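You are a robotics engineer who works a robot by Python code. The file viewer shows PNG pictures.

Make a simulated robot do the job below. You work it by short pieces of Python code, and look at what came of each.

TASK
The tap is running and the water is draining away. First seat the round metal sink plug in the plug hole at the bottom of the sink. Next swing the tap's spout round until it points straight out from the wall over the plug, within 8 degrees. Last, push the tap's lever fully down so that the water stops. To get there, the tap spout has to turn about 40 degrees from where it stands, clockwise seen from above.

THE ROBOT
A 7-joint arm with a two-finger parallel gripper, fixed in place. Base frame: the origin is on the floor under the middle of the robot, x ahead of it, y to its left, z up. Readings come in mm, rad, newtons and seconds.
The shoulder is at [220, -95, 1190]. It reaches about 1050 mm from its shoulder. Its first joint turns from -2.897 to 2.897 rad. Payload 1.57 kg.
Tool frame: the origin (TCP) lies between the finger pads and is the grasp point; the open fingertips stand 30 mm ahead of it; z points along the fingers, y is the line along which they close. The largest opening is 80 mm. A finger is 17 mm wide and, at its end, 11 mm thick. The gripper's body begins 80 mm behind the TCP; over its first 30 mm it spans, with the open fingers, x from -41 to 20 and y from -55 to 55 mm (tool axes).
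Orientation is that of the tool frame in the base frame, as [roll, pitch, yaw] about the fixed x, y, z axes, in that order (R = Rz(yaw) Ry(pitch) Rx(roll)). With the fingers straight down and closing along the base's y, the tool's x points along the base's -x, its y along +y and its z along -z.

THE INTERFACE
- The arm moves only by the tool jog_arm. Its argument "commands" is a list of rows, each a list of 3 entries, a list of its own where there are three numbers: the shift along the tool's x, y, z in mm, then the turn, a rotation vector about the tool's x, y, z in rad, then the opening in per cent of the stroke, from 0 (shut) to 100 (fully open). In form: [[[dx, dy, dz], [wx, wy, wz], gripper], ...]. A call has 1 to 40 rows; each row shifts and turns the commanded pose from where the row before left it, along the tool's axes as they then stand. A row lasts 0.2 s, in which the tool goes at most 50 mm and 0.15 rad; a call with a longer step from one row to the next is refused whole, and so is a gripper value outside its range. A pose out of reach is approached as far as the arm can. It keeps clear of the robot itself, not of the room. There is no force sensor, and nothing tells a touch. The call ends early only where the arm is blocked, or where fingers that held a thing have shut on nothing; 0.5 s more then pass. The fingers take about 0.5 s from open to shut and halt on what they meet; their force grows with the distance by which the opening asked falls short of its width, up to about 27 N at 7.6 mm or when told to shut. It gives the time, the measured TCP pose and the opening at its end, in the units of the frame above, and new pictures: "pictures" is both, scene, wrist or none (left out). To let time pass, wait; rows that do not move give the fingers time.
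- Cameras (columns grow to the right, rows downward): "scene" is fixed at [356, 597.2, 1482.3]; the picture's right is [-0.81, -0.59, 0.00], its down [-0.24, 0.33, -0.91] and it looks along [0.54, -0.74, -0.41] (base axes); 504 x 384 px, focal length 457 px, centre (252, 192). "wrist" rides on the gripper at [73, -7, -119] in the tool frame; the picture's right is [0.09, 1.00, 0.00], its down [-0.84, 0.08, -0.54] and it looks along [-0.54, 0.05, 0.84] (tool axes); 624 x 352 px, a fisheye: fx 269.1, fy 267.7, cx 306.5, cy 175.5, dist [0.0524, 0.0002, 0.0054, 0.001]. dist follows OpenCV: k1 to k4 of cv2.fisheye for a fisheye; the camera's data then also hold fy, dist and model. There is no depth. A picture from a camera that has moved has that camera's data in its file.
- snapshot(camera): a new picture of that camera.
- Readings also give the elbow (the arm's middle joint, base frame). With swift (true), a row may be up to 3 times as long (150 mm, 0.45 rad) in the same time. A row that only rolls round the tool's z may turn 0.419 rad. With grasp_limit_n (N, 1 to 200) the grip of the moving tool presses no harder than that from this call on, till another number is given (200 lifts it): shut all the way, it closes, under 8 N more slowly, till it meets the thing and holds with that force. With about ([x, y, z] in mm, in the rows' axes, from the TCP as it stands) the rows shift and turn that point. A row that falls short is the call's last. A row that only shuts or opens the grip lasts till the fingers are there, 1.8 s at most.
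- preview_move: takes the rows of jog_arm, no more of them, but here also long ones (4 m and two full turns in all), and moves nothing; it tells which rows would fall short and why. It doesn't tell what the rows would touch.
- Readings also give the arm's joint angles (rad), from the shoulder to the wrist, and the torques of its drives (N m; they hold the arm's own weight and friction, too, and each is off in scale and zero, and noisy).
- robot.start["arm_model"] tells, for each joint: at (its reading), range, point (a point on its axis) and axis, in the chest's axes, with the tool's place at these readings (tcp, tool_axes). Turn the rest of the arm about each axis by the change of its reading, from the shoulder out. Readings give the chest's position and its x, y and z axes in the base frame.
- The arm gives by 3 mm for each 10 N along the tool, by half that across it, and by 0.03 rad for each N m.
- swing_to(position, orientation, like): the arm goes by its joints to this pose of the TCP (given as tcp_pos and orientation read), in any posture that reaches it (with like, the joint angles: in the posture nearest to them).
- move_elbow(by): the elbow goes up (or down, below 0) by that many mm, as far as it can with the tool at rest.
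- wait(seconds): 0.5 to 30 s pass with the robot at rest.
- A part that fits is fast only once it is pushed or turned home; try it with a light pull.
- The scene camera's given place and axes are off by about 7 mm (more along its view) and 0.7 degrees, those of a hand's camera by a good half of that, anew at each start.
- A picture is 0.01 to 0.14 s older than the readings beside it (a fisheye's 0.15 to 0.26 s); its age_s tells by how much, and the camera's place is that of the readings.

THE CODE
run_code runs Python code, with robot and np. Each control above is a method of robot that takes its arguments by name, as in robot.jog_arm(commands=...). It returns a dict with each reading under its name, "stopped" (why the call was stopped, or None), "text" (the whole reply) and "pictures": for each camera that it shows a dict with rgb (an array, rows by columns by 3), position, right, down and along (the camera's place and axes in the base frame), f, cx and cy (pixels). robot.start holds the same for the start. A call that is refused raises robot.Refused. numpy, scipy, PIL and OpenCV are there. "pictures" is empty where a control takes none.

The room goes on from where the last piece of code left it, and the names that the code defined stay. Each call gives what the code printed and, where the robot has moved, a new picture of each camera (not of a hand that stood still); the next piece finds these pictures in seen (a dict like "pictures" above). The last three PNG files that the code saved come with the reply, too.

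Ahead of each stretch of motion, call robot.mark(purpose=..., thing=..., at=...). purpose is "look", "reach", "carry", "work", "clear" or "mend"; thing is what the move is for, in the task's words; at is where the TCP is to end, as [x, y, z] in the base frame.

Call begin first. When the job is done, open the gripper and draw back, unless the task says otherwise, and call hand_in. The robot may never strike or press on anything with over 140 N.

Request:
begin()

```text
The code runs in /workdir/runs/start0.
clock: 0.0
tcp_pos: [459.1, 25.9, 1337.8]
orientation: [-3.14, -0.001, -3.139]
gripper_width: 79.9
joint angles: [-0.386, -0.367, 0.061, 2.162, -0.456, 1.606, -0.04]
joint torques: [-0.12, -3.49, -0.91, -8.01, 0.04, -0.13, -0.04]
elbow: [109.5, -136.1, 1608.3]
chest position: [220.7, -0.8, 1189.5]
chest axes: [[1.0, -0.0002, -0.0006], [0.0002, 1.0, 0.0005], [0.0006, -0.0005, 1.0]]
at 0 s; pictures: scene, wrist
```

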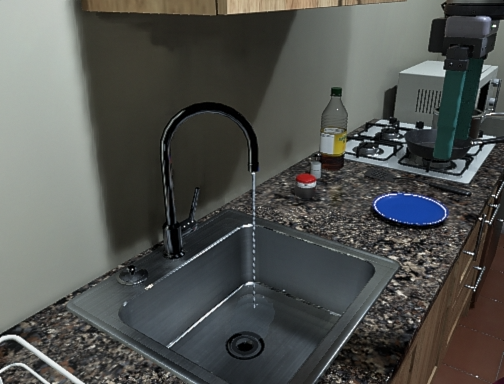

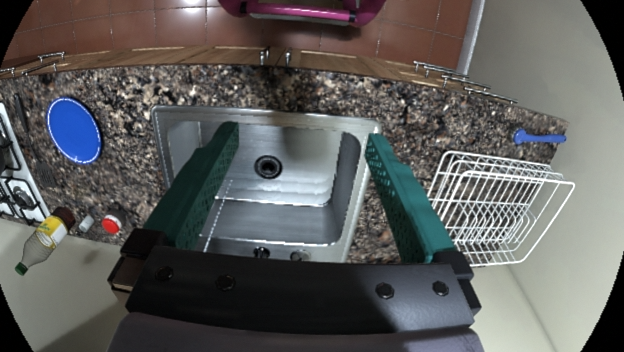

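```python
import cv2, json
from PIL import Image
print(robot.start.keys())
print(robot.start['text'])
print(robot.start['arm_model'])
for k,p in robot.start['pictures'].items():
    print(k,{a:b for a,b in p.items() if a!='rgb'})
def big(p,name,box=None,s=3):
    im=p['rgb'] if isinstance(p,dict) else p
    if box: im=im[box[1]:box[3],box[0]:box[2]]
    Image.fromarray(cv2.resize(im,None,fx=s,fy=s,interpolation=cv2.INTER_CUBIC)).save(name)
S0=robot.start['pictures']['scene'];W0=robot.start['pictures']['wrist']
big(S0,'s.png');big(W0,'w.png');big(S0,'s2.png',(100,80,300,384),5)
```

```text
dict_keys(['stopped', 'text', 'clock', 'tcp_pos', 'orientation', 'gripper_width', 'joint angles', 'joint torques', 'elbow', 'chest position', 'chest axes', 'pictures', 'arm_model'])
clock: 0.0
tcp_pos: [459.1, 25.9, 1337.8]
orientation: [-3.14, -0.001, -3.139]
gripper_width: 79.9
joint angles: [-0.386, -0.367, 0.061, 2.162, -0.456, 1.606, -0.04]
joint torques: [-0.12, -3.49, -0.91, -8.01, 0.04, -0.13, -0.04]
elbow: [109.5, -136.1, 1608.3]
chest position: [220.7, -0.8, 1189.5]
chest axes: [[1.0, -0.0002, -0.0006], [0.0002, 1.0, 0.0005], [0.0006, -0.0005, 1.0]]
{'at': [-0.38537, -0.36722, 0.06196, 2.16334, -0.45501, 1.60553, -0.03962], 'range': [[-2.86234, 2.86234], [-1.46608, 2.05949], [-2.56563, 2.56563], [0.03491, 2.56563], [-2.86234, 2.86234], [-2.86234, 2.86234], [-3.00197, 3.00197]], 'point': [[-0.7, -94.5, -149.3], [-0.8, -94.4, 0.7], [-44.2, -112.0, 122.3], [-111.5, -136.3, 420.8], [5.1, -80.7, 432.7], [236.5, 27.7, 374.1], [236.5, 27.6, 304.1]], 'axis': [[0.0006, -0.0005, -1.0], [-0.3759, 0.9267, -0.0007], [-0.3332, -0.1345, 0.9332], [-0.4287, 0.9032, -0.0229], [0.8827, 0.4133, -0.2237], [0.0348, 0.865, -0.5005], [0.0007, -0.0004, -1.0]], 'slides': [False, False, False, False, False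, False, False], 'tcp': [236.6, 27.6, 149.1], 'tool_axes': [[-1.0, 0.0001, -0.0007], [0.0001, 1.0, -0.0004], [0.0007, -0.0004, -1.0]]}
scene {'position': array([ 356. ,  597.2, 1482.3]), 'right': array([-0.809 , -0.5879,  0.    ]), 'down': array([-0.2428,  0.3341, -0.9107]), 'along': array([ 0.5354, -0.7367, -0.413 ]), 'f': 456.7, 'cx': 252.0, 'cy': 192.0, 'age_s': 0.068}
wrist {'position': array([ 384.4,   18.4, 1457.7]), 'right': array([-9.180e-02,  9.958e-01,  7.000e-04]), 'down': array([0.8374, 0.0767, 0.5411]), 'along': array([ 0.5388,  0.0502, -0.8409]), 'f': 269.1, 'cx': 306.5, 'cy': 175.5, 'fy': 267.7, 'dist': array([0.0524, 0.0002, 0.0054, 0.001 ]), 'model': 'fisheye', 'age_s': 0.178}
at 0 s; pictures: s.png, w.png, s2.png
```

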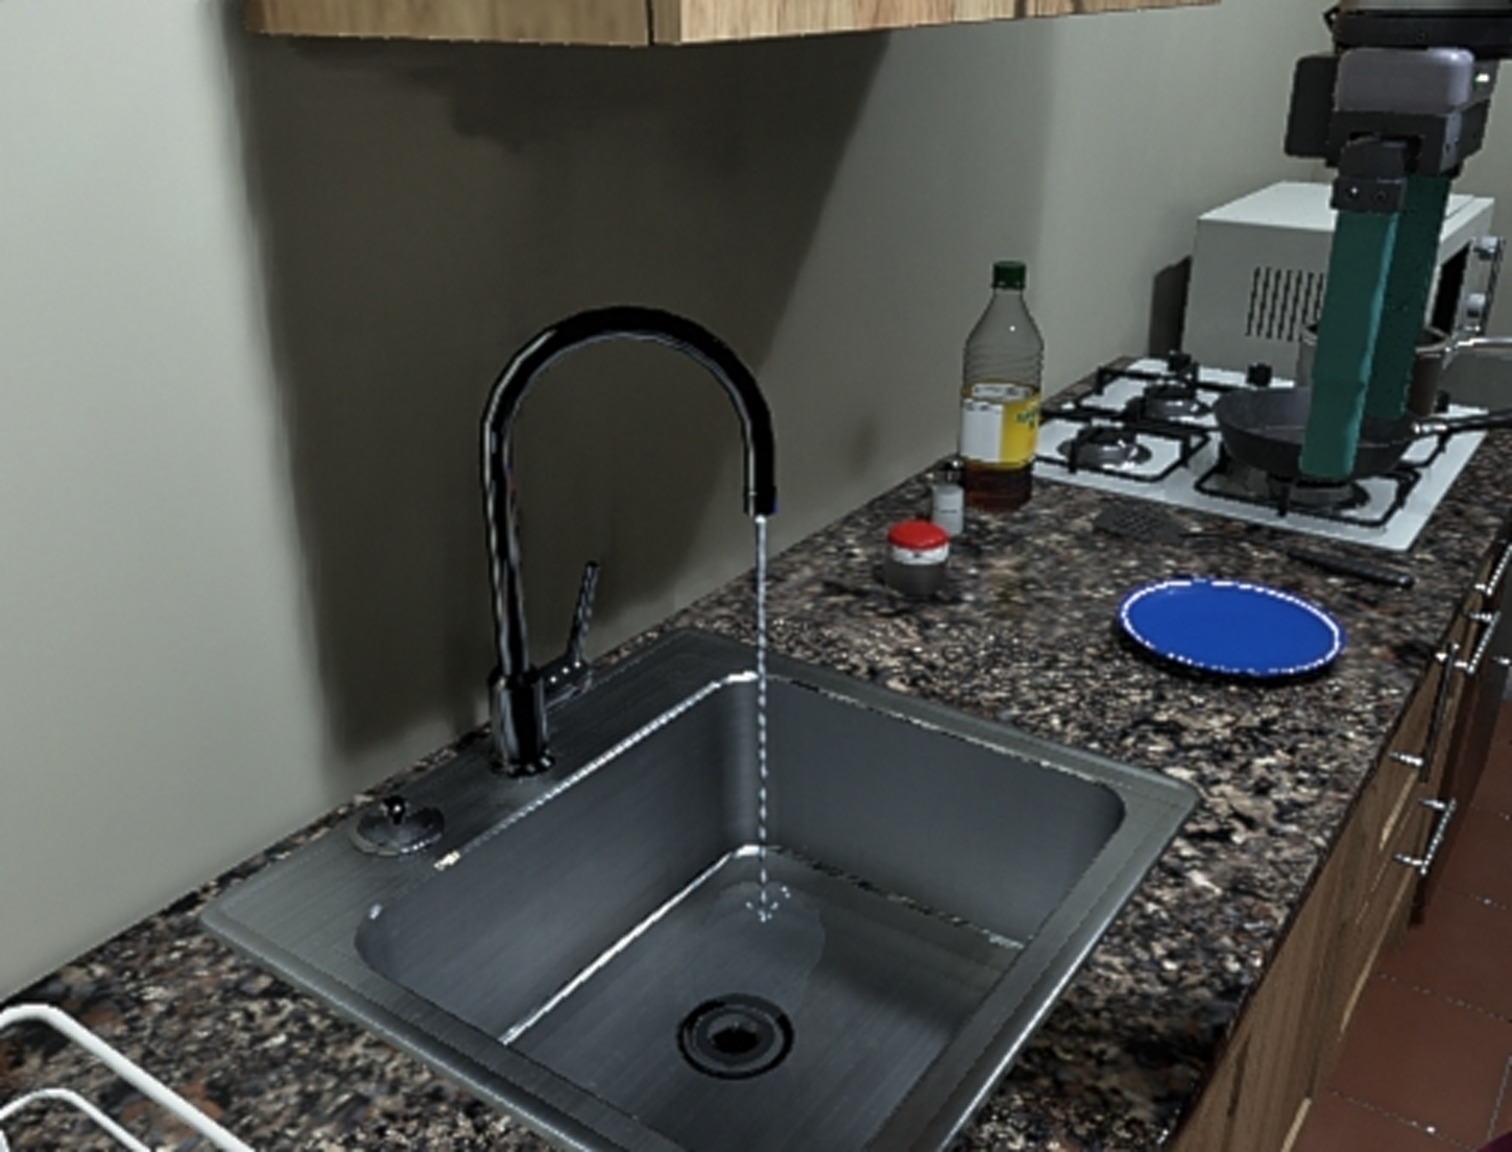

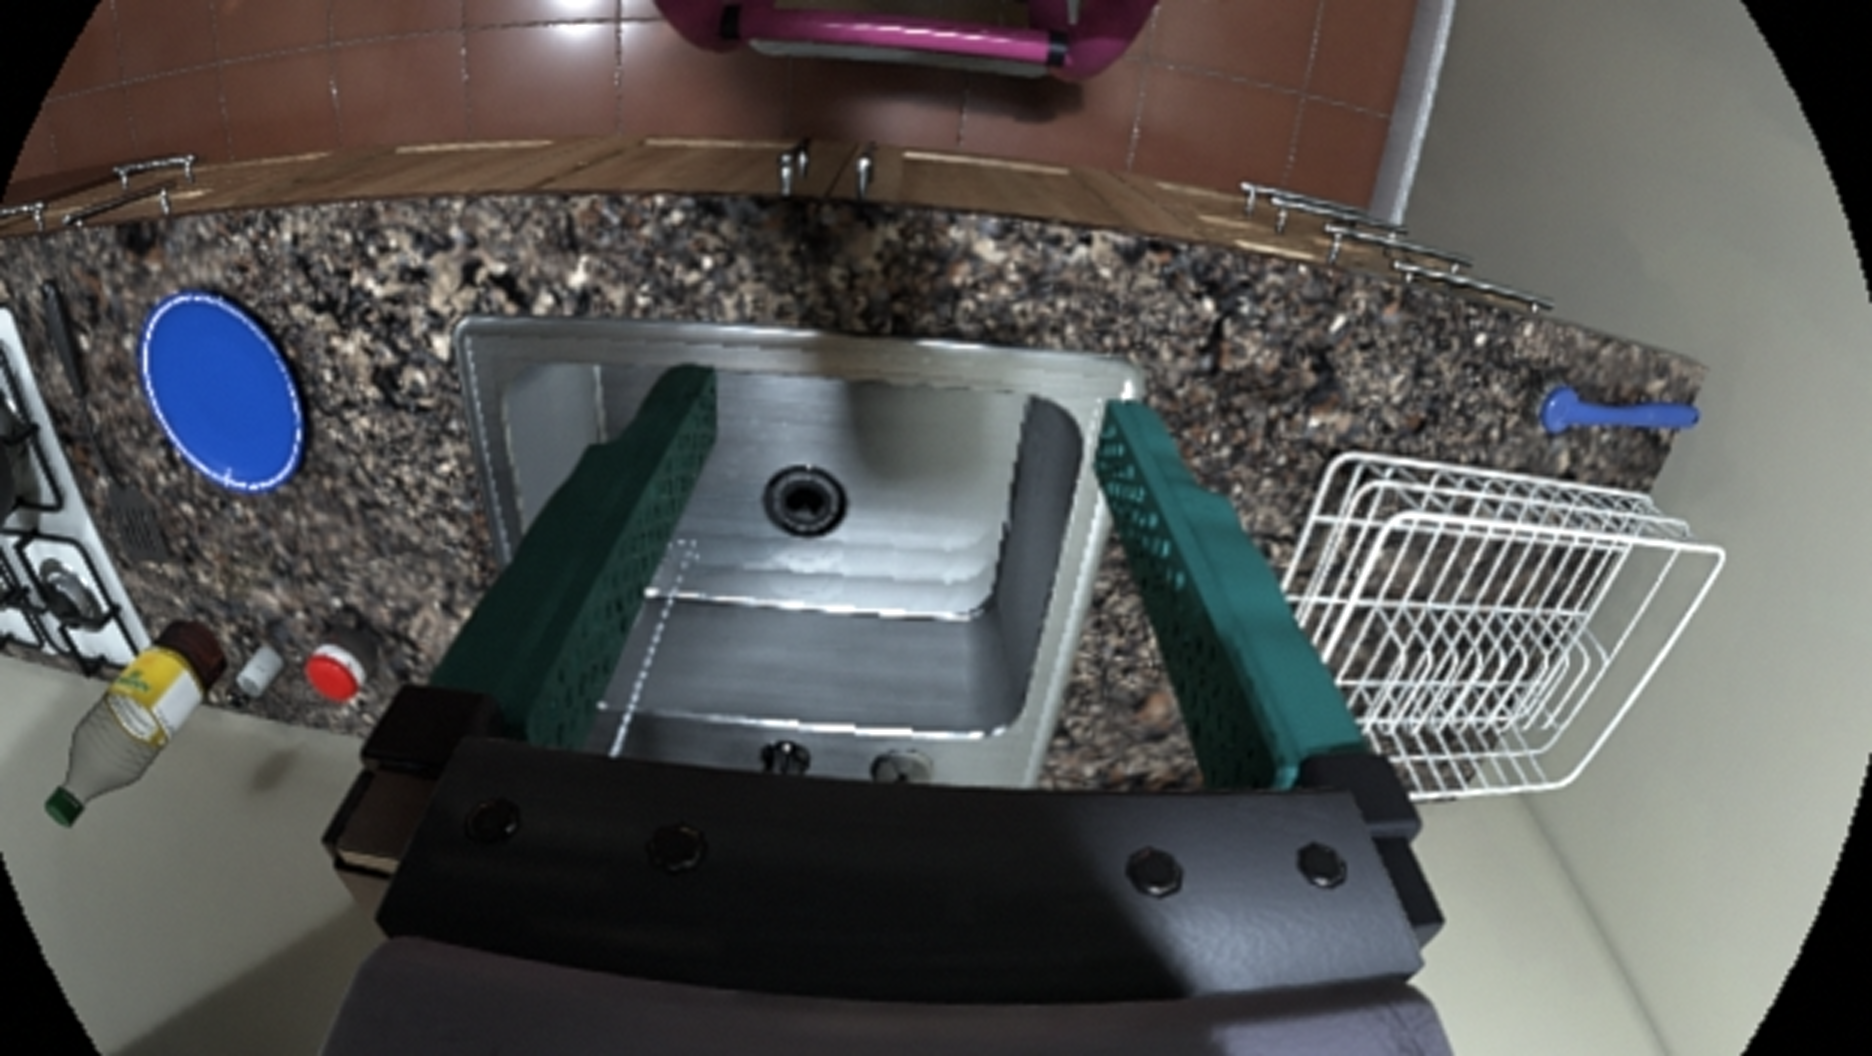

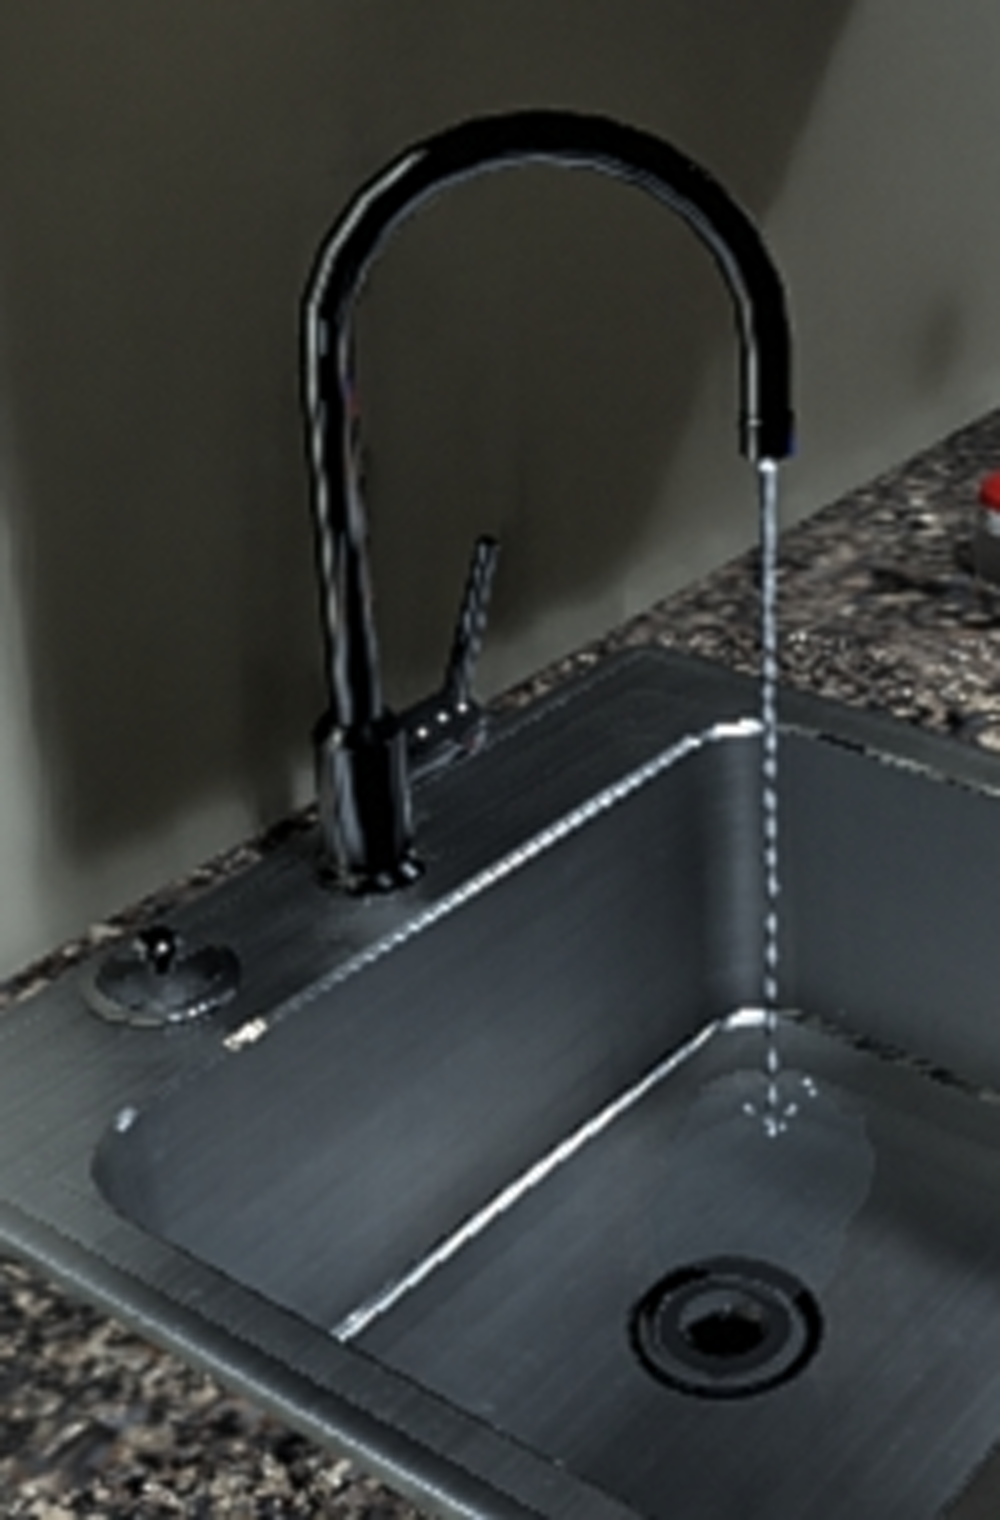

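```python
from scipy.spatial.transform import Rotation as Rot
def ray(p,u,v):
    if p.get('model')=='fisheye':
        K=np.array([[p['f'],0,p['cx']],[0,p['fy'],p['cy']],[0,0,1.]])
        x,y=cv2.fisheye.undistortPoints(np.array([[[u,v]]],float),K,np.array(p['dist'],float))[0,0]
    else:
        x=(u-p['cx'])/p['f'];y=(v-p['cy'])/p['f']
    d=x*np.array(p['right'])+y*np.array(p['down'])+np.array(p['along'])
    return np.array(p['position'],float),d/np.linalg.norm(d)
def proj(p,X):
    X=np.atleast_2d(np.array(X,float))-p['position']
    c=np.stack([X@p['right'],X@p['down'],X@p['along']],1)
    if p.get('model')=='fisheye':
        r=np.hypot(c[:,0],c[:,1]);th=np.arctan2(r,c[:,2]);k=p['dist']
        td=th*(1+k[0]*th**2+k[1]*th**4+k[2]*th**6+k[3]*th**8)
        return np.stack([p['cx']+p['f']*td*c[:,0]/r,p['cy']+p['fy']*td*c[:,1]/r],1)
    return np.stack([p['cx']+p['f']*c[:,0]/c[:,2],p['cy']+p['f']*c[:,1]/c[:,2]],1)
def tri(*rs):
    A=np.zeros((3,3));b=np.zeros(3)
    for o,d in rs:
        M=np.eye(3)-np.outer(d,d);A+=M;b+=M@o
    X=np.linalg.solve(A,b)
    return X.round(1),[round(float(np.linalg.norm(np.cross(X-o,d))),1) for o,d in rs]
def onz(p,u,v,z):
    o,d=ray(p,u,v);return (o+d*(z-o[2])/d[2]).round(1)
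np.set_printoptions(suppress=True,precision=3,linewidth=150)
def c3(u,v,s=3,o=(0,0)): return ((u+.5)/s-.5+o[0],(v+.5)/s-.5+o[1])
for n,a,b in [('drain',(736,1037),(805,500)),('plug',(398,828),(903,768)),('tapbase',(522,764),(785,758)),('sinkcorner_fr',(1200,790),(460,322)),('plate',(1231,626),(222,392)),('redlid',(918,534),(333,677)),('bottlecap',(1009,268),(62,808)),('splash',(765,915),(688,552))]:
    print(n,tri(ray(S0,*c3(*a)),ray(W0,*c3(*b))))
big(S0,'s.png',(105,250,165,300),16);big(S0,'s2.png',(150,170,220,270),12);big(W0,'w.png',(200,140,330,270),8)
```

```text
drain (array([851.4, -65.6, 704.9]), [7.5, 7.5])
plug (array([1072.5,   62.8,  883.7]), [5.8, 5.8])
tapbase (array([1075.5,  -67.1,  875.5]), [2.9, 2.9])
sinkcorner_fr (array([ 596.6, -328.7,  892.9]), [9.6, 9.6])
plate (array([ 666.3, -613.2,  897.2]), [12.2, 12.2])
redlid (array([ 996.1, -580.8,  921.1]), [9.1, 9.1])
bottlecap (array([1082.6, -924.8, 1132.1]), [7.6, 7.6])
splash (array([ 926.2, -201.6,  706.8]), [1.9, 1.9])
at 0 s; pictures: s.png, s2.png, w.png
```

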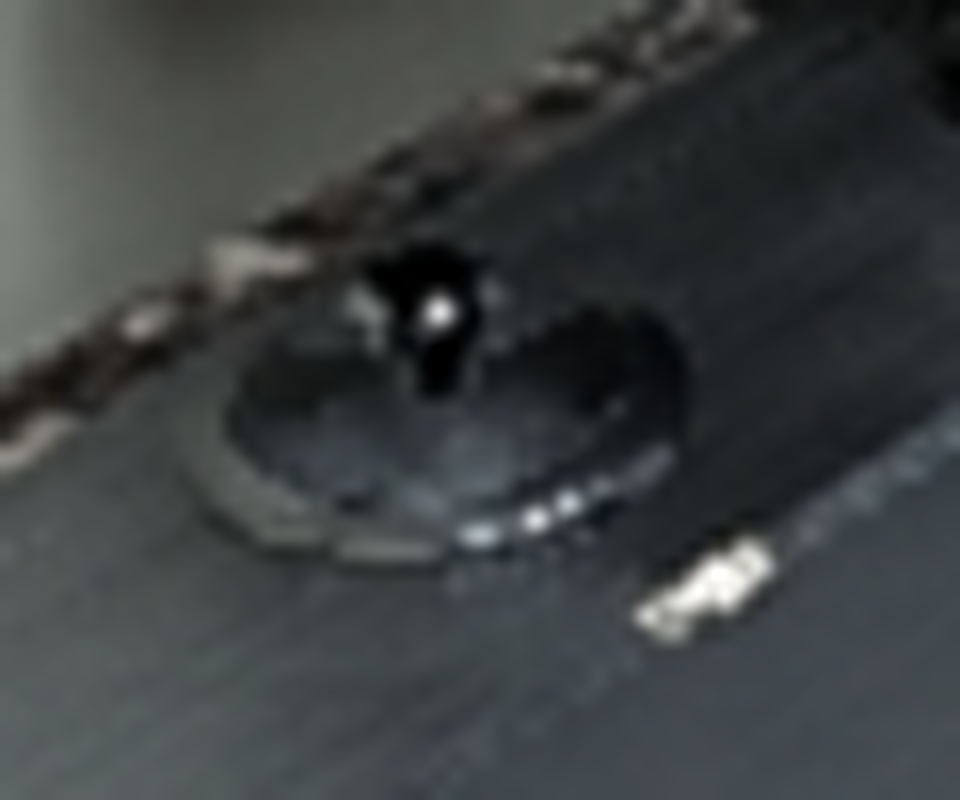

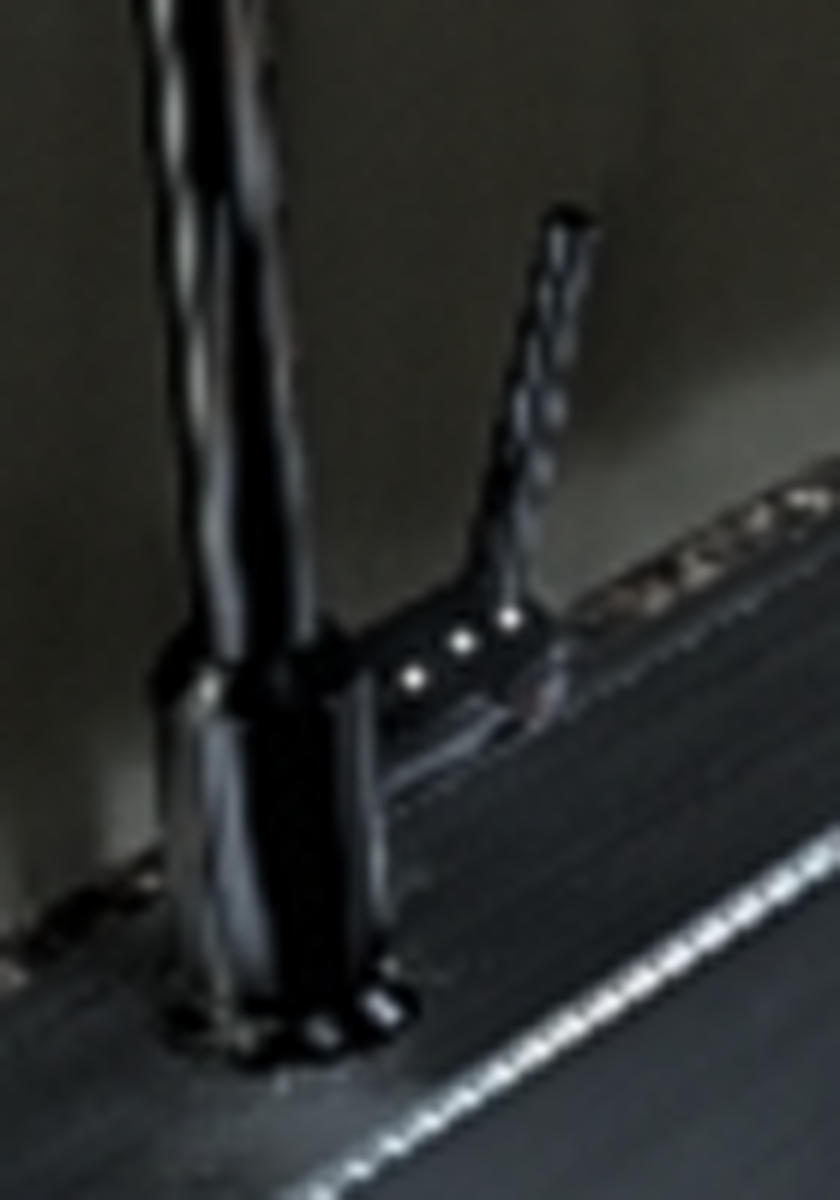

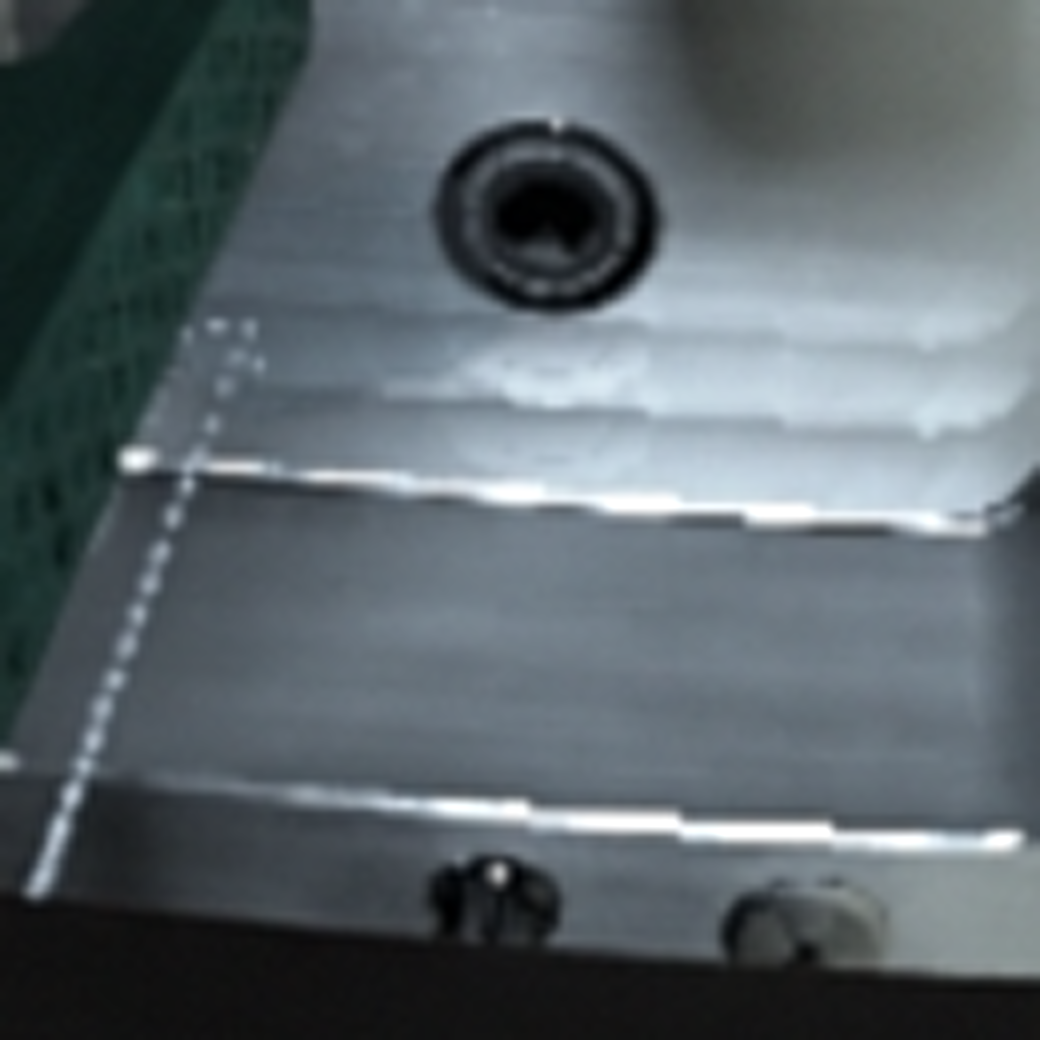

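```python
def onplane(p,u,v,n,c):
    o,d=ray(p,u,v);n=np.array(n,float);return (o+d*(c-o@n)/(d@n)).round(1)
print('wall/counter',onz(S0,0,333,885),onz(S0,*c3(770,560),885))
print('cab back',onplane(S0,83,11,[1,0,0],1140))
zc=onplane(S0,83,11,[1,0,0],1140)[2]
print('cab front',onz(S0,226,14,zc),onz(S0,400,0,zc))
print('knob',onplane(S0,131.5,268,[0,1,0],63))
n=np.array([135,-146,0.]);n/=np.linalg.norm(n);c=n@[1072,-67,0]
for uv in [(208,106),(253,171),(166,150),(173,226)]: print('spout',onplane(S0,*uv,n,c))
print('lever',onplane(S0,197.2,187.8,[1,0,0],1072),onplane(S0,190.5,225,[1,0,0],1072))
for uv in [(356,945),(755,675),(1125,810),(870,1150)]: print('basin',onz(S0,*c3(*uv),888))
def Rof(r): return Rot.from_euler('xyz',r['orientation']).as_matrix()
RD=np.diag([-1.,1,-1])
def Rt(tilt,yaw=0,roll=0):
    return Rot.from_euler('z',yaw,degrees=True).as_matrix()@Rot.from_euler('y',-tilt,degrees=True).as_matrix()@RD@Rot.from_euler('z',roll,degrees=True).as_matrix()
last=robot.start
def plan(wps,p=None,R=None):
    # wps: list of (pos,R,grip,step_mm)
    p=np.array(last['tcp_pos'],float) if p is None else np.array(p,float)
    R=Rof(last) if R is None else R
    rows=[]
    for q,Q,g,st in wps:
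        q=np.array(q,float);w=Rot.from_matrix(R.T@Q).as_rotvec()
        n=int(max(1,np.ceil(np.linalg.norm(q-p)/st),np.ceil(np.linalg.norm(w)/0.13)))
        dp=(q-p)/n;dR=Rot.from_rotvec(w/n).as_matrix()
        for i in range(n):
            rows.append([(R.T@dp).tolist(),(w/n).tolist(),float(g)]);R=R@dR
        p=q
    return rows
print(Rt(25))
r=robot.preview_move(commands=plan([((900,63,1100),Rt(25),60,45),((1062,63,930),Rt(25),60,45),((1040,63,960),Rt(25),60,45),((842,-66,900),Rt(25),60,45),((842,-66,745),Rt(25),60,45)]))
print(r)
```

```text
wall/counter [1136.3  331.2  885. ] [1145.2 -512.7  885. ]
cab back [1140.    48.5 1438.5]
cab front [ 866.1  -31.6 1438.5] [ 901.5 -954.6 1438.5]
knob [1075.5   63.   908.9]
spout [1002.3 -131.4 1245.5]
spout [ 930.8 -197.6 1090.8]
spout [1073.1  -66.  1149.8]
spout [1071.8  -67.2  958.7]
lever [1072.  -157.7 1025.9] [1072.  -126.3  935.4]
basin [994.9 168.  888. ]
basin [1001.4 -287.7  888. ]
basin [ 645.7 -279.6  888. ]
basin [630.8 114.  888. ]
[[-0.906  0.     0.423]
 [ 0.     1.     0.   ]
 [-0.423  0.    -0.906]]
{'stopped': None, 'text': 'every row is in reach', 'every row is in reach': '', 'pictures': {}}
at 0 s; pictures: scene, wrist
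```

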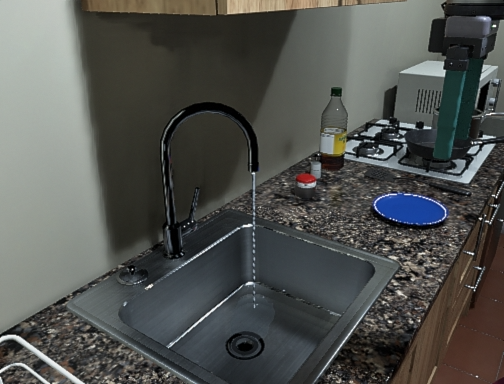

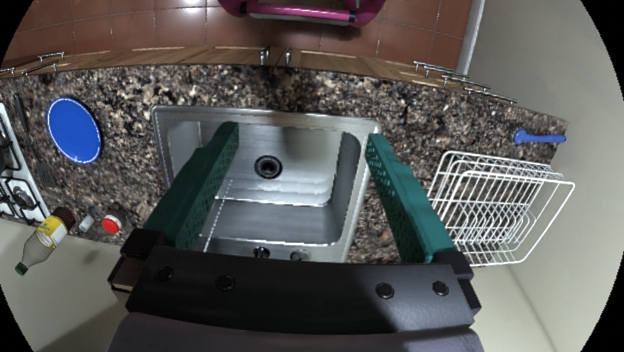

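```python
H=[]
def go(wps,pic='both',**k):
    global last
    rows=plan(wps)
    last=robot.jog_arm(commands=rows,pictures=pic,**k)
    H.append(last)
    print(len(rows),'rows; stopped:',last['stopped']);print(last['text'])
    return last
robot.mark(purpose='reach',thing='sink plug',at=[1062,63,930])
r=go([((850,55,1110),Rt(25),100,45)])
W1=robot.snapshot(camera='wrist')['pictures']['wrist'];S1=r['pictures']['scene']
big(W1,'w.png');big(S1,'s.png')
```

```text
11 rows; stopped: None
clock: 2.8
tcp_pos: [850.8, 55.4, 1108.7]
orientation: [3.135, 0.434, 3.136]
gripper_width: 79.9
joint angles: [-0.305, 0.508, -0.042, 1.82, -0.353, 0.468, 0.356]
joint torques: [0.1, -26.34, -0.58, -7.08, 0.02, -0.32, -0.06]
elbow: [454.5, -22.1, 1550.6]
joints allow a turn about the tool's z of: [4.014, -3.84]
chest position: [221.1, -0.5, 1189.4]
chest axes: [[1.0, 0.0, -0.001], [0.0, 1.0, 0.0003], [0.001, -0.0003, 1.0]]
at 3 s; pictures: scene, wrist, w.png, s.png
```

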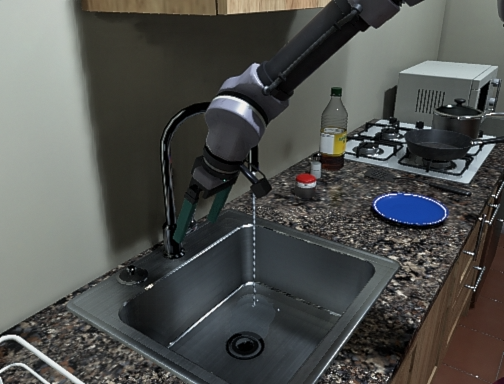

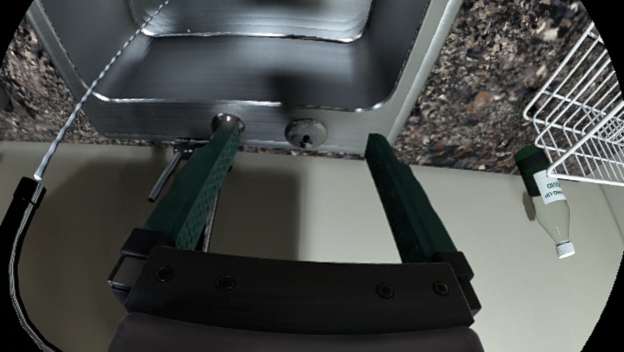

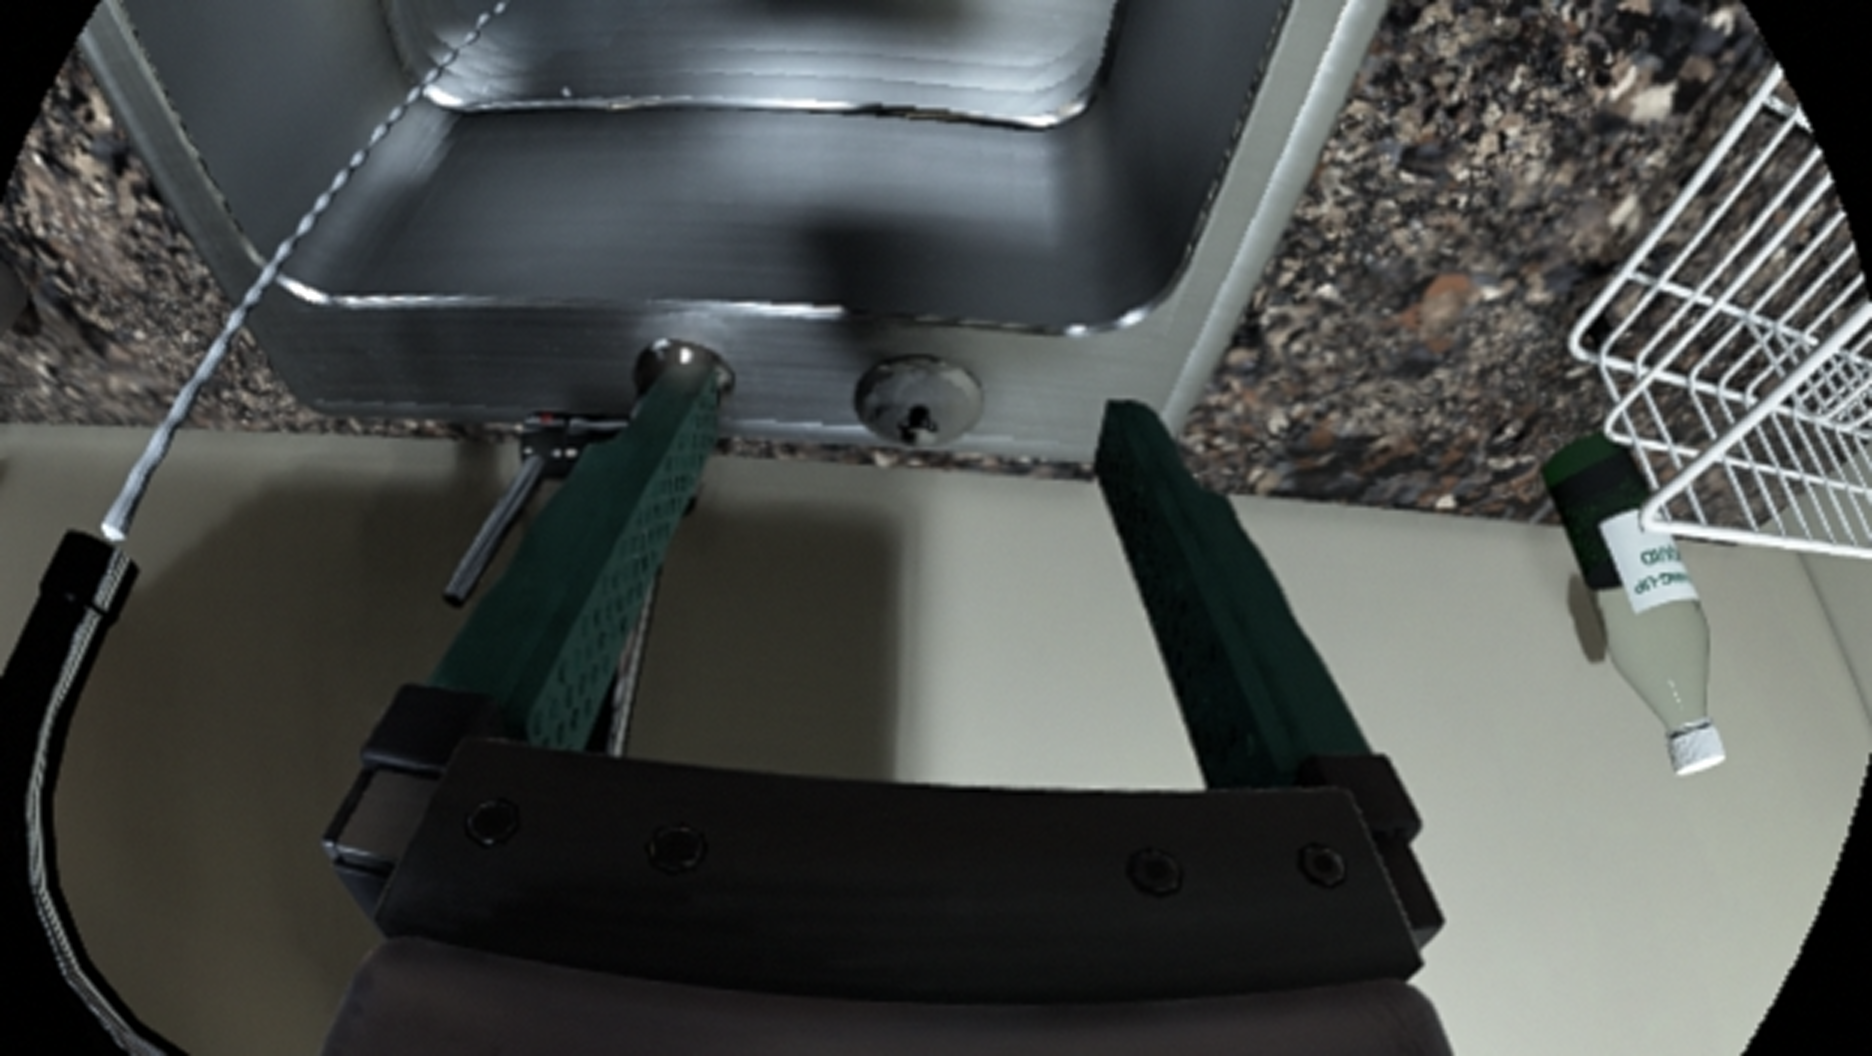

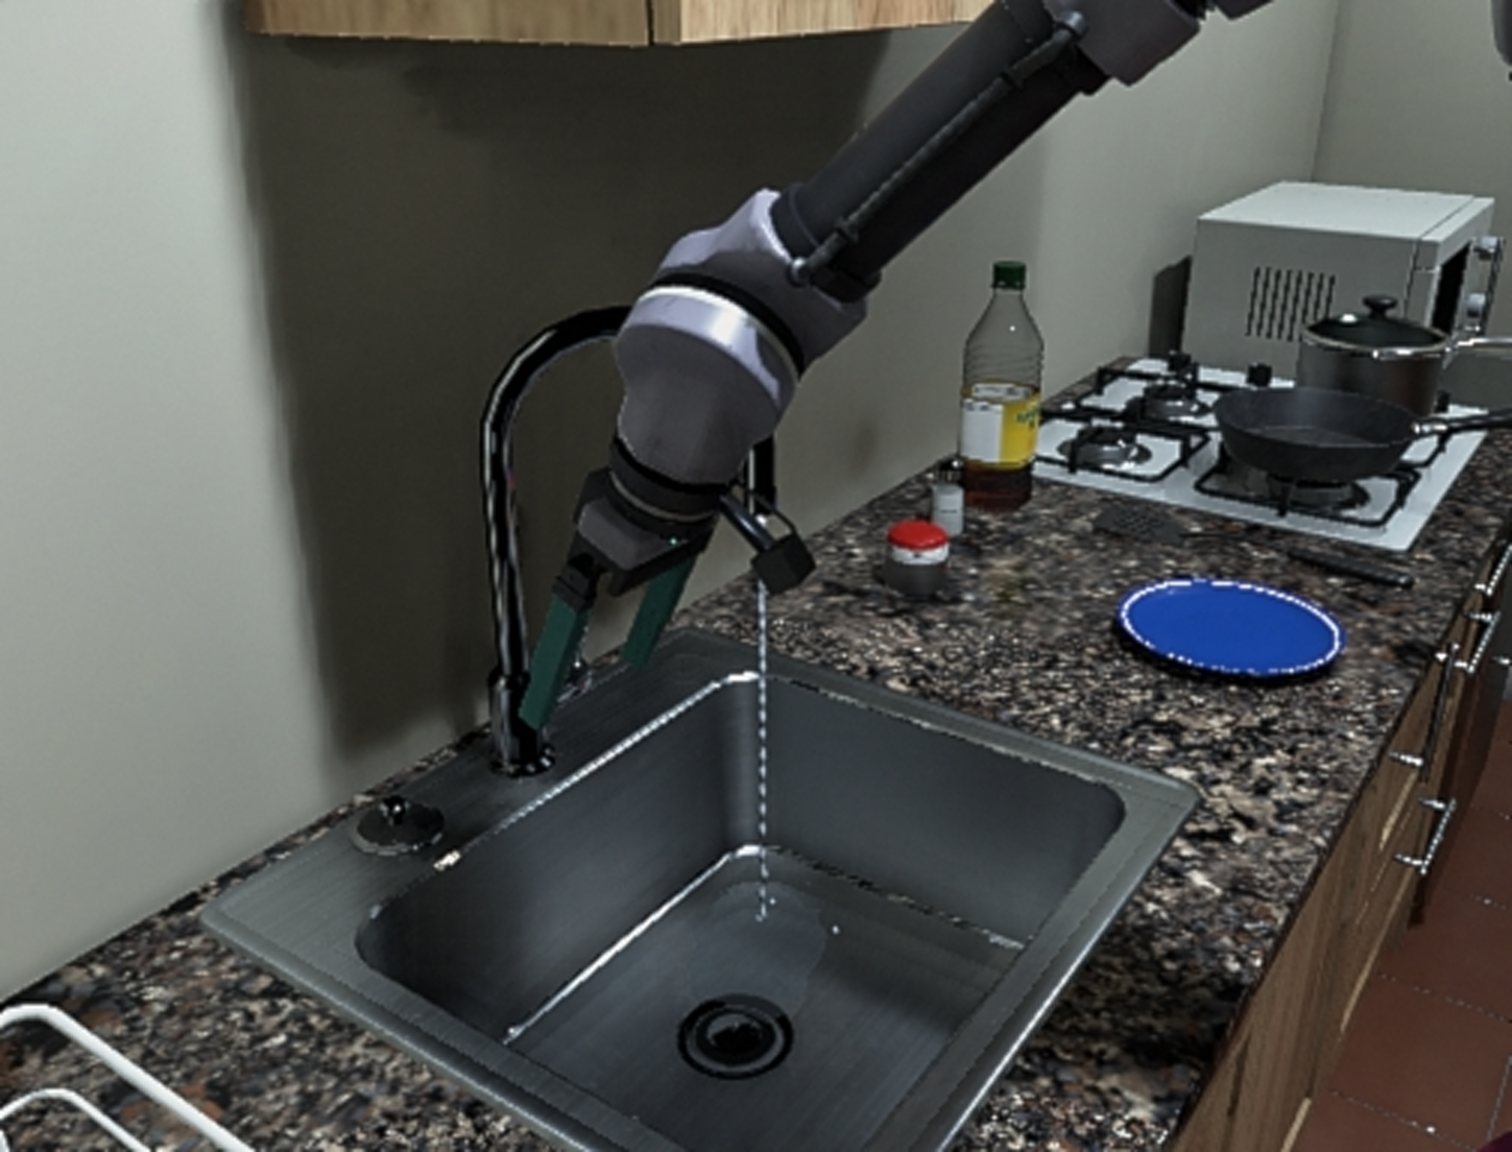

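```python
for n,a,b in [('plug',(398,828),(918,403)),('knob',(396,805),(917,430)),('tapbase',(522,764),(685,374)),('levertip',(592,565),(455,597)),('leverroot',(575,657),(537,459)),('outlet',(760,512),(104,548))]:
    print(n,tri(ray(S0,*c3(*a)),ray(W1,*c3(*b))))
print(tri(ray(W0,*c3(903,768)),ray(W1,*c3(918,403))),tri(ray(W0,*c3(785,758)),ray(W1,*c3(685,374))))
R=Rof(last);p=np.array(last['tcp_pos'])
tips=np.array([[8.5,40,30],[-8.5,40,30],[8.5,51,30],[-8.5,51,30],[8.5,-40,30],[-8.5,-40,30],[8.5,-51,30]])
print(proj(W1,p+tips@R.T)*3+1);print(proj(S1,p+tips@R.T)*3+1)
big(W1,'w.png',(130,100,340,220),8)
```

```text
plug (array([1075. ,   63.3,  888. ]), [0.9, 0.9])
knob (array([1073.7,   63.4,  908.9]), [1.0, 1.0])
tapbase (array([1085.3,  -75.5,  868.9]), [1.6, 1.6])
levertip (array([1078.3, -164.3, 1025.5]), [3.9, 3.9])
leverroot (array([1092.6, -152.7,  933.4]), [2.1, 2.1])
outlet (array([ 867. , -126.1, 1129.5]), [9.8, 9.8])
(array([1313.1,   76.2,  675.1]), [2.9, 2.9]) (array([1053.1,  -64.8,  893.2]), [2.0, 2.0])
[[1117.126  416.505]
 [1101.19   485.746]
 [1166.122  421.869]
 [1148.274  490.049]
 [ 734.873  383.96 ]
 [ 736.34   456.147]
 [ 683.383  380.831]]
[[570.513 711.804]
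 [550.716 693.502]
 [557.438 719.388]
 [537.527 700.85 ]
 [658.213 660.937]
 [639.219 644.194]
 [669.343 654.482]]
at 3 s; pictures: w.png
```

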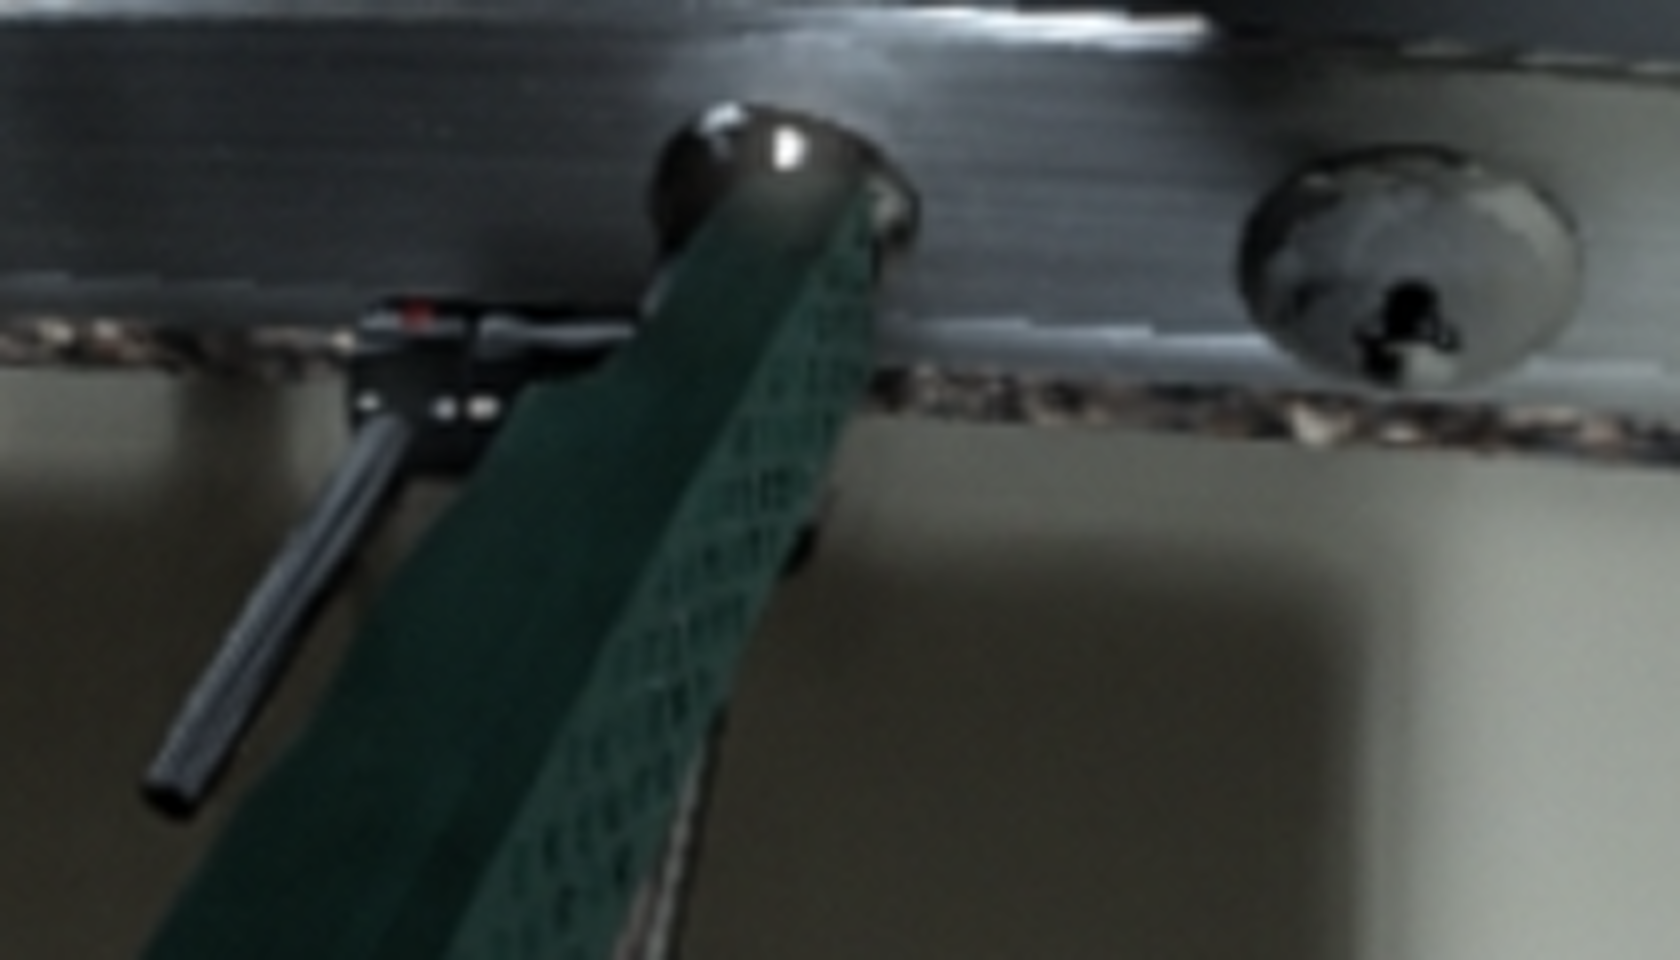

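```python
from scipy.optimize import least_squares
def avg(cam,n=6):
    ps=[robot.snapshot(camera=cam)['pictures'][cam] for i in range(n)]
    p=dict(ps[-1]);p['rgb']=np.mean([q['rgb'].astype(float) for q in ps],0).round().astype(np.uint8);return p
W1=avg('wrist');S1=avg('scene')
def ortho(p,z,x0=480,x1=1160,y0=-800,y1=600,s=2.):
    xs=np.arange(x1,x0,-s);ys=np.arange(y1,y0,-s)
    X,Y=np.meshgrid(xs,ys,indexing='ij')
    uv=proj(p,np.stack([X.ravel(),Y.ravel(),np.full(X.size,z)],1)).reshape(*X.shape,2).astype(np.float32)
    return cv2.remap(p['rgb'],uv[...,0],uv[...,1],cv2.INTER_CUBIC),uv
Image.fromarray(np.vstack([ortho(p,885)[0] for p in (S0,W0,W1)])).resize((1050,1530)).save('o.png')
big(S1,'s.png',(165,180,240,255),14)
a=(np.clip((W1['rgb']/255.)**0.6,0,1)*255).astype(np.uint8)
big(np.vstack([W0['rgb'][110:170,205:405],a[110:170,205:405]]),'w.png',None,9)
```

```text
at 3 s; pictures: o.png, s.png, w.png
```

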